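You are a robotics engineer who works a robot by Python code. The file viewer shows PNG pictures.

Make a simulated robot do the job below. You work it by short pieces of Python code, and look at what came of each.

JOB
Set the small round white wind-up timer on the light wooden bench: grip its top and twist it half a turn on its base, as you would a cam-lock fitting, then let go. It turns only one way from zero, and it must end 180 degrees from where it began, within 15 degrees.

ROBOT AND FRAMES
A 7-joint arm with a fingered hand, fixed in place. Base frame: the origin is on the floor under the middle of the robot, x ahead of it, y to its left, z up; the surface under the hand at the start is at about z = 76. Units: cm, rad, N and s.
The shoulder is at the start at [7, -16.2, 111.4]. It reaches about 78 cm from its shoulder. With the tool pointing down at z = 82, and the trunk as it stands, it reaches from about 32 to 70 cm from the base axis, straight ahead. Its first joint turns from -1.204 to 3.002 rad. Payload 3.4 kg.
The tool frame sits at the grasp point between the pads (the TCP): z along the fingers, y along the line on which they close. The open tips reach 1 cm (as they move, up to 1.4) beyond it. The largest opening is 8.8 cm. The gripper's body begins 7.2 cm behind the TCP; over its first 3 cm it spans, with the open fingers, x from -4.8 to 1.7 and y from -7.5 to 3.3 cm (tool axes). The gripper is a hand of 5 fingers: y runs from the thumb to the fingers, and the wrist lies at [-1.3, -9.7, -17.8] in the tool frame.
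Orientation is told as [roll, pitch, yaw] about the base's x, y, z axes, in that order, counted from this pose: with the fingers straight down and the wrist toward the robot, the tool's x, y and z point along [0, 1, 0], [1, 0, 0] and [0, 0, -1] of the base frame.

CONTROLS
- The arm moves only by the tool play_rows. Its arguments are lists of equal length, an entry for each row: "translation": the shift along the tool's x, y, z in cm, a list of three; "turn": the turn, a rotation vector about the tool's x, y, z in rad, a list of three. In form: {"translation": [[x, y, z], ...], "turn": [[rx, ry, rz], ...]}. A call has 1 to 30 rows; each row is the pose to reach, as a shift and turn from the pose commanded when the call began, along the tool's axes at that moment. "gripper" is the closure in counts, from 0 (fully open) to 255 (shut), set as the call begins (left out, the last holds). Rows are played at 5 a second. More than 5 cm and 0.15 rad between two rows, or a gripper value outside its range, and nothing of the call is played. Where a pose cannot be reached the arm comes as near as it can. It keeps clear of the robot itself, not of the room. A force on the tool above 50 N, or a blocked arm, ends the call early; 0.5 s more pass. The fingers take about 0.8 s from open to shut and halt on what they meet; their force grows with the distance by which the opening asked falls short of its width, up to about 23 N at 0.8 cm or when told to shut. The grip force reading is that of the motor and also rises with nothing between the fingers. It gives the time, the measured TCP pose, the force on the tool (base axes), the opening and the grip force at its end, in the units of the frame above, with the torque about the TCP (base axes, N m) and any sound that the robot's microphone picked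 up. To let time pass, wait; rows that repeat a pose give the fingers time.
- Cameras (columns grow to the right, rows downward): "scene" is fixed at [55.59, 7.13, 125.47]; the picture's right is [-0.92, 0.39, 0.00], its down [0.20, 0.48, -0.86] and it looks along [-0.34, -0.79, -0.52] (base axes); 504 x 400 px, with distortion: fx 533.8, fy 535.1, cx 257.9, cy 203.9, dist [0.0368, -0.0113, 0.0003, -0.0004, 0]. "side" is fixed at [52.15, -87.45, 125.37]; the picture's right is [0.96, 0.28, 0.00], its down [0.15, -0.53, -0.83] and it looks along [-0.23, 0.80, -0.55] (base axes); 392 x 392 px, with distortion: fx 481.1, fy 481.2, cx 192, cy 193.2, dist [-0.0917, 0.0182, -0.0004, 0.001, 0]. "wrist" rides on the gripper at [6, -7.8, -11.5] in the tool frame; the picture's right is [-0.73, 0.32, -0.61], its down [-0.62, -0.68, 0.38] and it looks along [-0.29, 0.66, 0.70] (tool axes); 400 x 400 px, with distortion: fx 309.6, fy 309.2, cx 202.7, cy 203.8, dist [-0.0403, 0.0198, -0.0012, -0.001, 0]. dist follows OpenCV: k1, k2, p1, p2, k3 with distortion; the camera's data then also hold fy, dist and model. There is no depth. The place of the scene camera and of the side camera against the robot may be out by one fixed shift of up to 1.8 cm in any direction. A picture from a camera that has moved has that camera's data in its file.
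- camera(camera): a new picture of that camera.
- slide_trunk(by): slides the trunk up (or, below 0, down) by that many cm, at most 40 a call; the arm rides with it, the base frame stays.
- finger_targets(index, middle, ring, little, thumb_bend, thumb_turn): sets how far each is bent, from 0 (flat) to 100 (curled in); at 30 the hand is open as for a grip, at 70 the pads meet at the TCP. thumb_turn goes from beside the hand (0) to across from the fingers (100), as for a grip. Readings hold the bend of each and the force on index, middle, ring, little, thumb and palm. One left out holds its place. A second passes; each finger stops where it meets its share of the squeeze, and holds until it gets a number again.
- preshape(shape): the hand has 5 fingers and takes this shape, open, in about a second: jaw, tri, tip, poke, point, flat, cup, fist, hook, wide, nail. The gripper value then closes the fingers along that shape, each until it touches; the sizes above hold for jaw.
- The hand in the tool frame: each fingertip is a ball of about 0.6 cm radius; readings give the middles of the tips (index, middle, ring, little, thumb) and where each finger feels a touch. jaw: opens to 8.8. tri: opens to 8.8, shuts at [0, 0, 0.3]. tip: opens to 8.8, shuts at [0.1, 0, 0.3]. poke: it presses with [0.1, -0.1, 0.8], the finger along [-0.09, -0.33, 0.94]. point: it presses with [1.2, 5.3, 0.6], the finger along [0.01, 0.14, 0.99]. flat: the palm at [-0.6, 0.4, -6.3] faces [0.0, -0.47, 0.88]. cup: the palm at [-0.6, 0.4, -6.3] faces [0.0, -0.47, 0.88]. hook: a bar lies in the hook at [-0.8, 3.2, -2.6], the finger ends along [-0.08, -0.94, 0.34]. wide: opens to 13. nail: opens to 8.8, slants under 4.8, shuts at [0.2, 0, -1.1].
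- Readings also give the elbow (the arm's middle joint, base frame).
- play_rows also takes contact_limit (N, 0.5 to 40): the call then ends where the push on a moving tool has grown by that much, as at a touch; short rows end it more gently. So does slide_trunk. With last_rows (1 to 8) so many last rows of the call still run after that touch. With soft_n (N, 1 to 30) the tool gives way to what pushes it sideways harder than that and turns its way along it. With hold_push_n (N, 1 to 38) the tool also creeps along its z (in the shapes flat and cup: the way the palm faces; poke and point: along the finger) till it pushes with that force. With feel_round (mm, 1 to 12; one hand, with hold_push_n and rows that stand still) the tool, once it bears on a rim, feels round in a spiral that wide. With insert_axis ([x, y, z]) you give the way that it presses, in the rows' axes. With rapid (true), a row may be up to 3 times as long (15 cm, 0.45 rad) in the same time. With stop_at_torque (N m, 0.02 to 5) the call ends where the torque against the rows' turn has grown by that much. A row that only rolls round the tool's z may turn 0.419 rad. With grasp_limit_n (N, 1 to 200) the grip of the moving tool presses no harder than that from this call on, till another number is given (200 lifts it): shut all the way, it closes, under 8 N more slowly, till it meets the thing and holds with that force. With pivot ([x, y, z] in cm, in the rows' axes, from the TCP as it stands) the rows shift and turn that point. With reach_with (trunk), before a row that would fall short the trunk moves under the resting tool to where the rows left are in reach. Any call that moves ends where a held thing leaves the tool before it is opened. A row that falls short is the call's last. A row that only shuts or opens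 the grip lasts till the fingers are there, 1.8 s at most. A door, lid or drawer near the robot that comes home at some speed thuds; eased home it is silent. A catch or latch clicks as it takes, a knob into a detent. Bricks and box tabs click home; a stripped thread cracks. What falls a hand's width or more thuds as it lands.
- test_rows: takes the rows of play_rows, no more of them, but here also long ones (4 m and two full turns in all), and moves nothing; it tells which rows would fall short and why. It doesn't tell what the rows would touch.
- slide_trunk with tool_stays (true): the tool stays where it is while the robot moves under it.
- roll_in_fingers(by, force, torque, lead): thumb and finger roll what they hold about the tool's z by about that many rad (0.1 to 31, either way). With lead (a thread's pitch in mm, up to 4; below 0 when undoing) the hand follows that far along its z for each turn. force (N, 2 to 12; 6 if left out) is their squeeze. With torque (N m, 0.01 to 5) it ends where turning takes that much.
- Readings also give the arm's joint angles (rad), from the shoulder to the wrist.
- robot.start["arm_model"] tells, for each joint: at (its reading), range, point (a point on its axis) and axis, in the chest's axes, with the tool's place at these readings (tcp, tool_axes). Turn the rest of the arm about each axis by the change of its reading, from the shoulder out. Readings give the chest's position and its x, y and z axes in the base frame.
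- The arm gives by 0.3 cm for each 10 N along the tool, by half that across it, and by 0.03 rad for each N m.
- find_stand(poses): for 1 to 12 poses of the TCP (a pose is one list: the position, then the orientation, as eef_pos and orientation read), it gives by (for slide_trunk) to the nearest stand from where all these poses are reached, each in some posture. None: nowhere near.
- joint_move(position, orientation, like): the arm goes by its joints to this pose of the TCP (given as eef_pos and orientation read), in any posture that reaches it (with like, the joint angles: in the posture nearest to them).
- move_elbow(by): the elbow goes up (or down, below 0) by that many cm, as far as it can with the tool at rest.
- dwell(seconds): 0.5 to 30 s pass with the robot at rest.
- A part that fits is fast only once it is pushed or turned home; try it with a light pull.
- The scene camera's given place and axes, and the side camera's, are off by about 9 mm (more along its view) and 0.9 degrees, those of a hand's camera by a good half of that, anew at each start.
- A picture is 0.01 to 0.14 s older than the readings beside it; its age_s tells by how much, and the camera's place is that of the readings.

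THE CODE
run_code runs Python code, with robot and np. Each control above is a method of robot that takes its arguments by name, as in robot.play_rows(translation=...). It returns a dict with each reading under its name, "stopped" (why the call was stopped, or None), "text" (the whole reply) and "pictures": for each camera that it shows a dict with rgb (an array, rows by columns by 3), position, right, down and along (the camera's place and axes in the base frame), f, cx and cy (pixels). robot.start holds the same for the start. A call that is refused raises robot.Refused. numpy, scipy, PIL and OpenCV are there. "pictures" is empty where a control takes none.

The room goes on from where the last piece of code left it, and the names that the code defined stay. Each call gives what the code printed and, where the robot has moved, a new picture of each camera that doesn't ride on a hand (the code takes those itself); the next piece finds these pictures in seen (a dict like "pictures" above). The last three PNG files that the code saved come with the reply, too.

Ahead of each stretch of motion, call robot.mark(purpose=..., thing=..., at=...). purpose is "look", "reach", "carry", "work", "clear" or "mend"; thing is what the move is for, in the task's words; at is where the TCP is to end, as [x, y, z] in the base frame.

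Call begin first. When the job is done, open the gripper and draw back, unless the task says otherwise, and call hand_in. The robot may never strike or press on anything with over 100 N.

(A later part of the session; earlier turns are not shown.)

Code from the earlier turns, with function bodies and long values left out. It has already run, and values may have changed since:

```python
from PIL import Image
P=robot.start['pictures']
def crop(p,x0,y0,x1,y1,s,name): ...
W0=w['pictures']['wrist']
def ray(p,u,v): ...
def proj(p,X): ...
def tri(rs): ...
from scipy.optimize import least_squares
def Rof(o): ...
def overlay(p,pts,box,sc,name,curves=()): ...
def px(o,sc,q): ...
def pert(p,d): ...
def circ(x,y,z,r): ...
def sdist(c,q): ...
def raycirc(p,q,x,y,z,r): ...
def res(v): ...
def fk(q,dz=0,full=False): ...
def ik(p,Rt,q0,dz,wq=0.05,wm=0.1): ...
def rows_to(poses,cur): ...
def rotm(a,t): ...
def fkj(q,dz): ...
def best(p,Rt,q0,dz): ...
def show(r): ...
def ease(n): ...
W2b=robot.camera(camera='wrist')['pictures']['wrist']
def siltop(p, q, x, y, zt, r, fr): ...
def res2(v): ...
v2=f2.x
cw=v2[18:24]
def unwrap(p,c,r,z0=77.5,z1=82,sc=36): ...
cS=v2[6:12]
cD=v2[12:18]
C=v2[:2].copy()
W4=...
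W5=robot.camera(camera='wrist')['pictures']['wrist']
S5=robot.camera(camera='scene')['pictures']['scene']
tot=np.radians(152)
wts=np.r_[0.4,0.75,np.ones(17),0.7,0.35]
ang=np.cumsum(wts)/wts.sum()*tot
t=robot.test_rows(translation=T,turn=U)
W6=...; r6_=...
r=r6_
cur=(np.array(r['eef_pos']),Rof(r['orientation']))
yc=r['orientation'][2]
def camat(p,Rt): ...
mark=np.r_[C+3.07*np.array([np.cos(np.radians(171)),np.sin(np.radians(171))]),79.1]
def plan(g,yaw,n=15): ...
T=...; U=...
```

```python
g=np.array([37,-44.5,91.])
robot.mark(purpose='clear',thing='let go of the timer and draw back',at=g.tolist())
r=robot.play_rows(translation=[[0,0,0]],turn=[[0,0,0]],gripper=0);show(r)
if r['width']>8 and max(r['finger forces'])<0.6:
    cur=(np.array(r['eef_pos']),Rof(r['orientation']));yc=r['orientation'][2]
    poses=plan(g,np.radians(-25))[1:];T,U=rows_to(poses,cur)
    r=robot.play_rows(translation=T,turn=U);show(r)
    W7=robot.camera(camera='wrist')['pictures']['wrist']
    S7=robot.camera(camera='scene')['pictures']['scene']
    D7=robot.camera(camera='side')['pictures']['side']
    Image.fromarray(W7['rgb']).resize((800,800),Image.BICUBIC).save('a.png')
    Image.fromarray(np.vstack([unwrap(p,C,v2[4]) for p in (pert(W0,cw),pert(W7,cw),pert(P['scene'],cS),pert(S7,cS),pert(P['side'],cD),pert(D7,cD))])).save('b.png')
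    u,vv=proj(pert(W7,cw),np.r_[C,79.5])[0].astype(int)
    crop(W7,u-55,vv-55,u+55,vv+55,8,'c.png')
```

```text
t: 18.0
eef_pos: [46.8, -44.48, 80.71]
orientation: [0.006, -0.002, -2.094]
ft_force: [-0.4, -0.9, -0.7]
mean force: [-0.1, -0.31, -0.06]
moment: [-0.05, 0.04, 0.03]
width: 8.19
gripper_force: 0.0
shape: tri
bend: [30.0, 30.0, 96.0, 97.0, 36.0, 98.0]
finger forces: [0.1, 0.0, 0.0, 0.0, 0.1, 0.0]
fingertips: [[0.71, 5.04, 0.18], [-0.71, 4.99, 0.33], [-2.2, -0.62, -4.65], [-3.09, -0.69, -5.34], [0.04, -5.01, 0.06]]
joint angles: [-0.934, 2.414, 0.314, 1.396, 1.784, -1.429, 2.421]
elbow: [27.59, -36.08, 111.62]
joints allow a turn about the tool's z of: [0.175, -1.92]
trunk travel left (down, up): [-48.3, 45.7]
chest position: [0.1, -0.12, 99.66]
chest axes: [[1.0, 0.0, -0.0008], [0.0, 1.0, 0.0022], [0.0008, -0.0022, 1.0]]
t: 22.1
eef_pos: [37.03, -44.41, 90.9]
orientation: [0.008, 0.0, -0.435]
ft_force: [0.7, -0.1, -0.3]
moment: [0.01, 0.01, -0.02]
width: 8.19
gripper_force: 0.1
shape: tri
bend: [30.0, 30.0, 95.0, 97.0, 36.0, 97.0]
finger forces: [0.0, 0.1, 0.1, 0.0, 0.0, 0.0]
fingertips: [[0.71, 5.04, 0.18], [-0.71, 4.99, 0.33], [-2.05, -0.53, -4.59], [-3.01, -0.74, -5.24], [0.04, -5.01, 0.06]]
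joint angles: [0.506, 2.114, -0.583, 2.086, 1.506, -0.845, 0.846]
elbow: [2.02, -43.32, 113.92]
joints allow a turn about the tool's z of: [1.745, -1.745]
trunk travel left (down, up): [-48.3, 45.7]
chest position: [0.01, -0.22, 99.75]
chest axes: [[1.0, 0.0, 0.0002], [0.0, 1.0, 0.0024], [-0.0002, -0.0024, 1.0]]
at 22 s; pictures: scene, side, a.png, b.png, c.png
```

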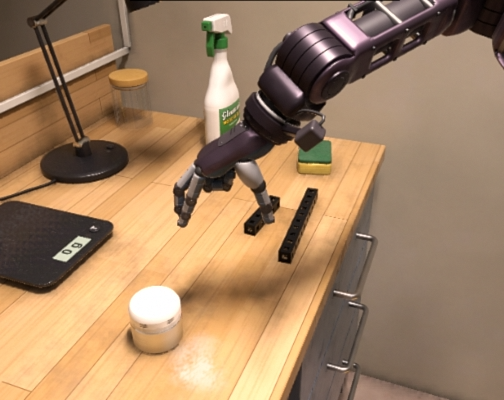

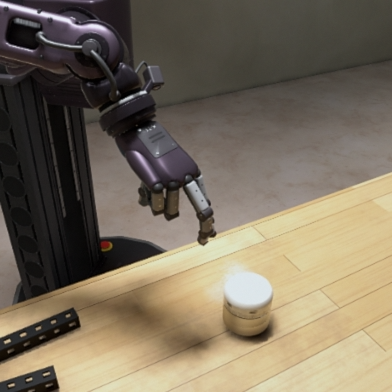

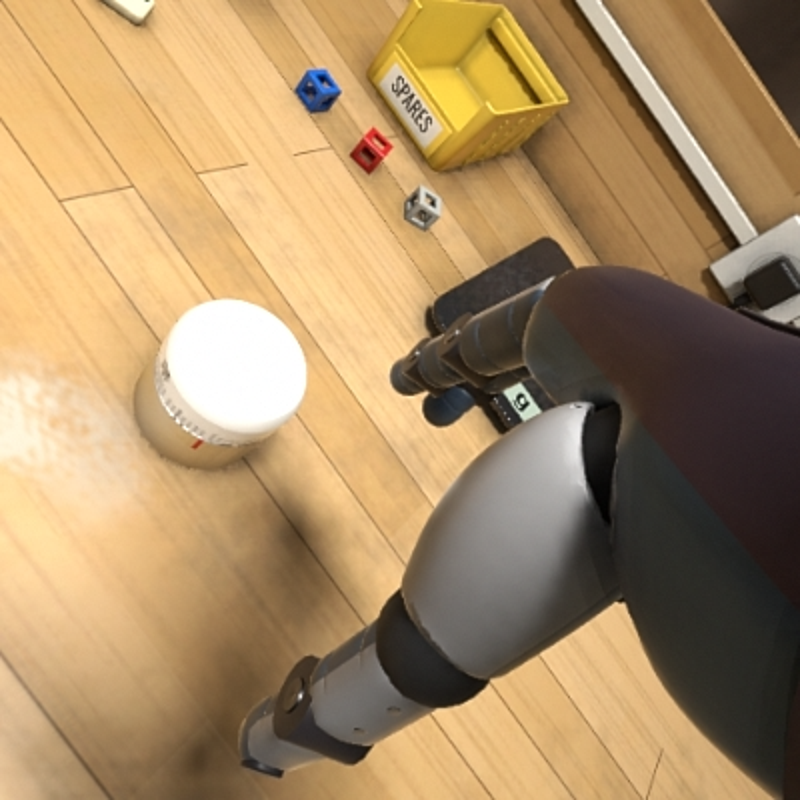

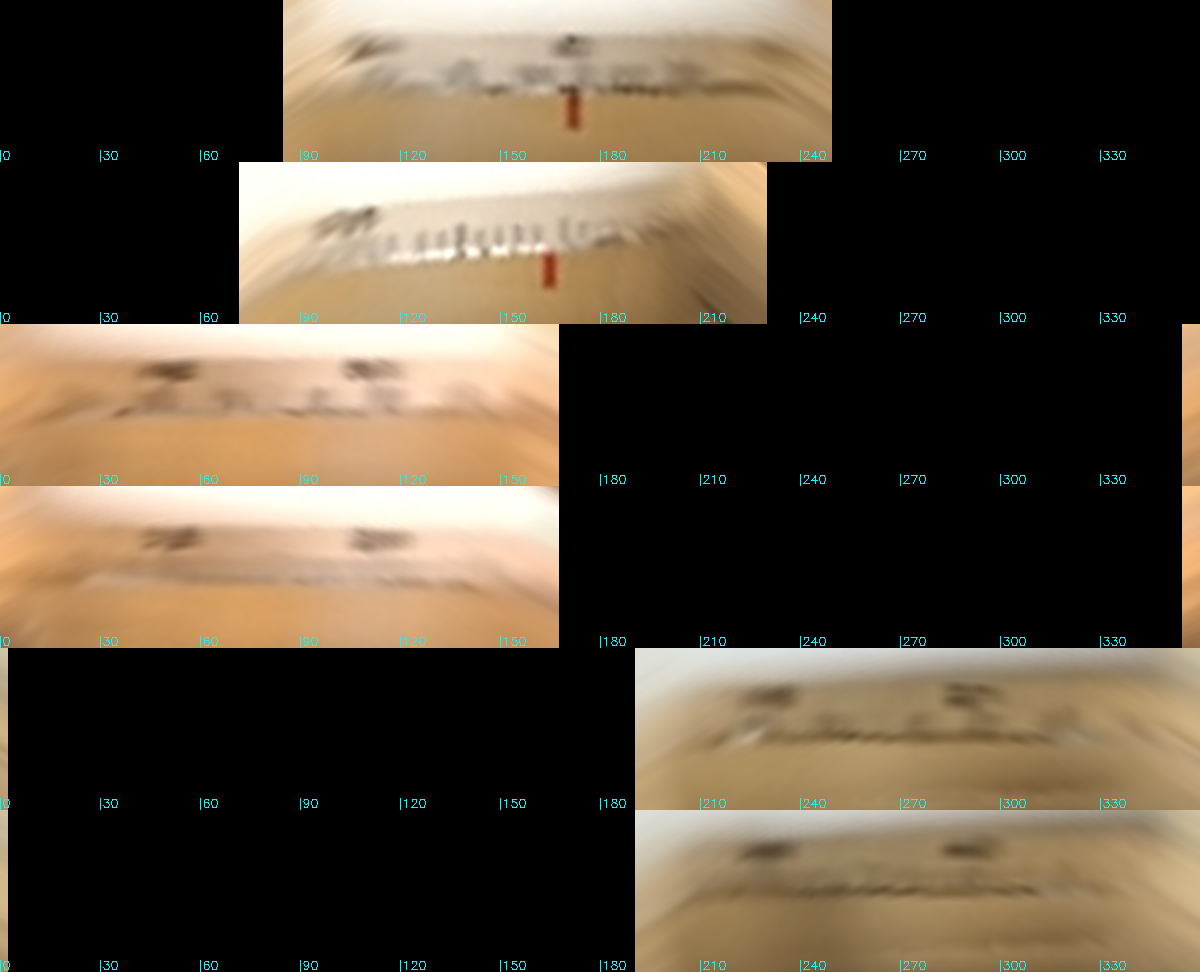

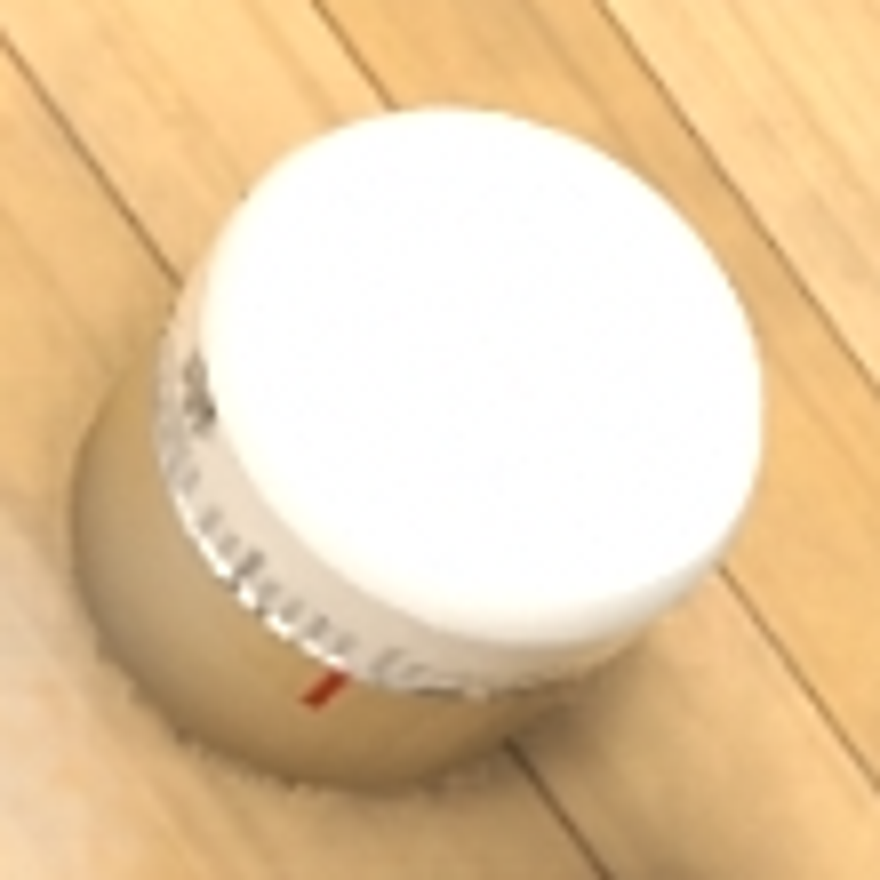

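```python
fr=[robot.camera(camera='wrist')['pictures']['wrist'] for _ in range(4)]
W8=dict(fr[-1]);W8['rgb']=np.mean([f['rgb'] for f in fr],0)
p=pert(W8,cw);o=(u-55,vv-55)
tq=[px(o,8,q) for q in [(250,190),(340,127),(445,106),(560,132),(670,200),(740,295),(765,410),(742,520)]]
sq=[px(o,8,q) for q in [(158,420),(180,505),(240,592),(290,637),(345,668),(440,692),(520,692)]]
g_=least_squares(lambda c:[siltop(p,q,c[0],c[1],v2[2]+c[2],v2[4],.5) for q in tq]+[raycirc(p,q,c[0],c[1],v2[3]+c[2],v2[4]+.03) for q in sq]+[c[2]/0.2],np.r_[C,0])
print(g_.x,g_.x[:2]-C,g_.fun.round(1))
im=unwrap(p,g_.x[:2],v2[4],z0=78,z1=82,sc=60)
Image.fromarray(im[:,270:780]).resize((1275,480),Image.BICUBIC).save('a.png')
d=np.abs(S7['rgb'].astype(int)-P['scene']['rgb'].astype(int)).sum(2)
Image.fromarray(np.clip(d,0,255).astype(np.uint8)).resize((1008,800)).save('b.png')
```

```text
[ 46.801 -44.216  -0.06 ] [0.174 0.156] [ 0.2 -0.5 -0.2 -0.1  0.4  0.4 -0.4 -0.4 -0.3 -0.   0.   0.2  0.1 -0.3 -0.1 -0.3]
at 25 s; pictures: a.png, b.png
```

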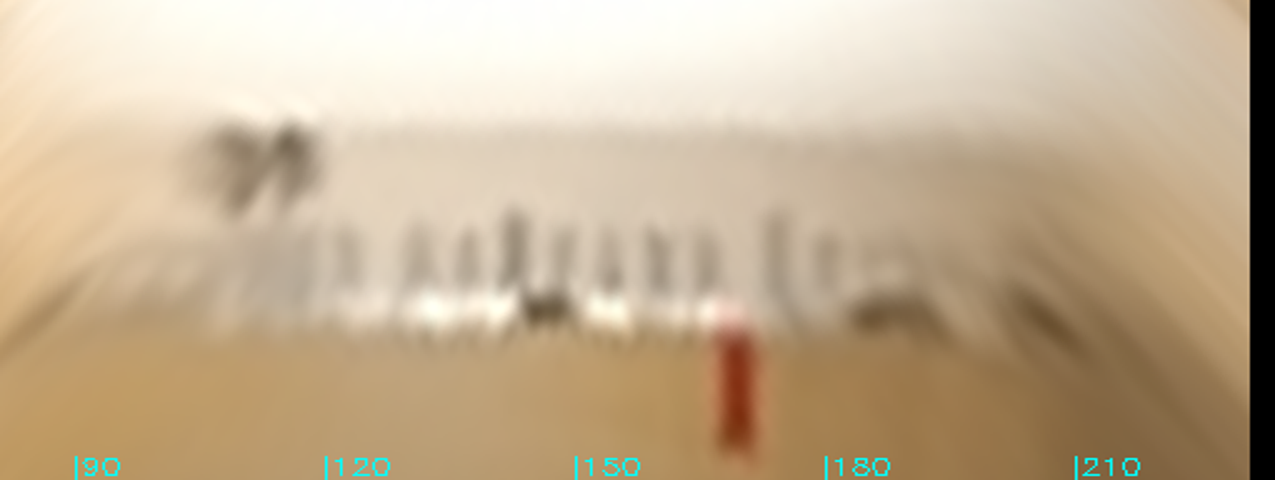

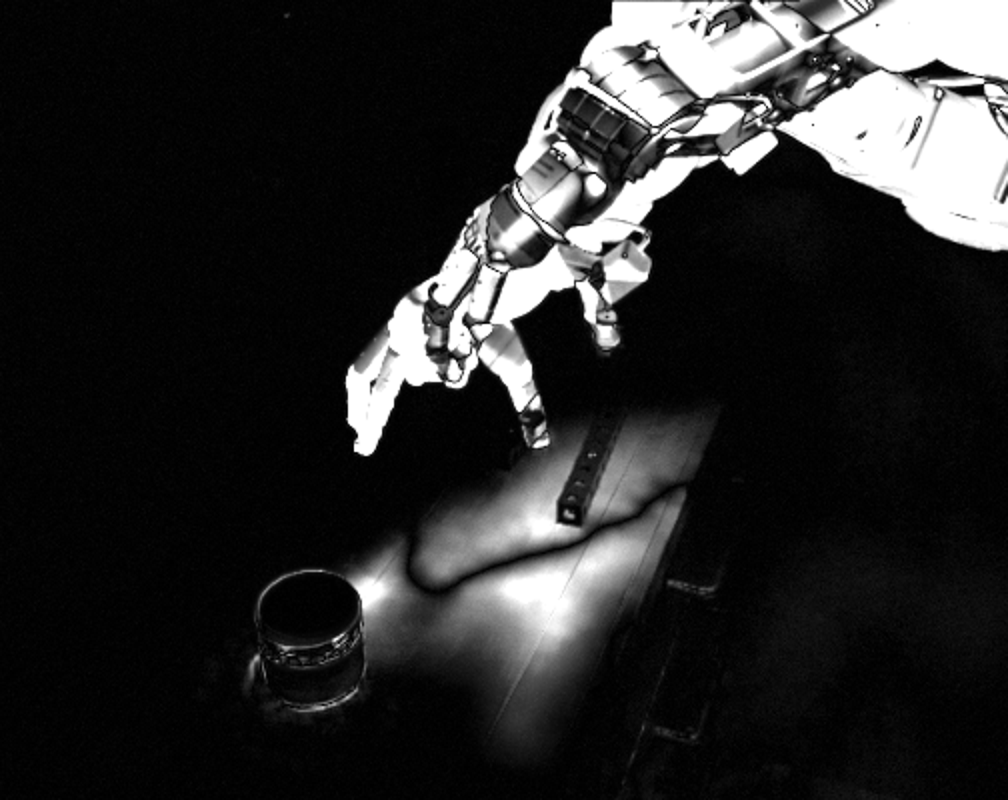

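Request:
hand_in()

```text
Handed in.
```

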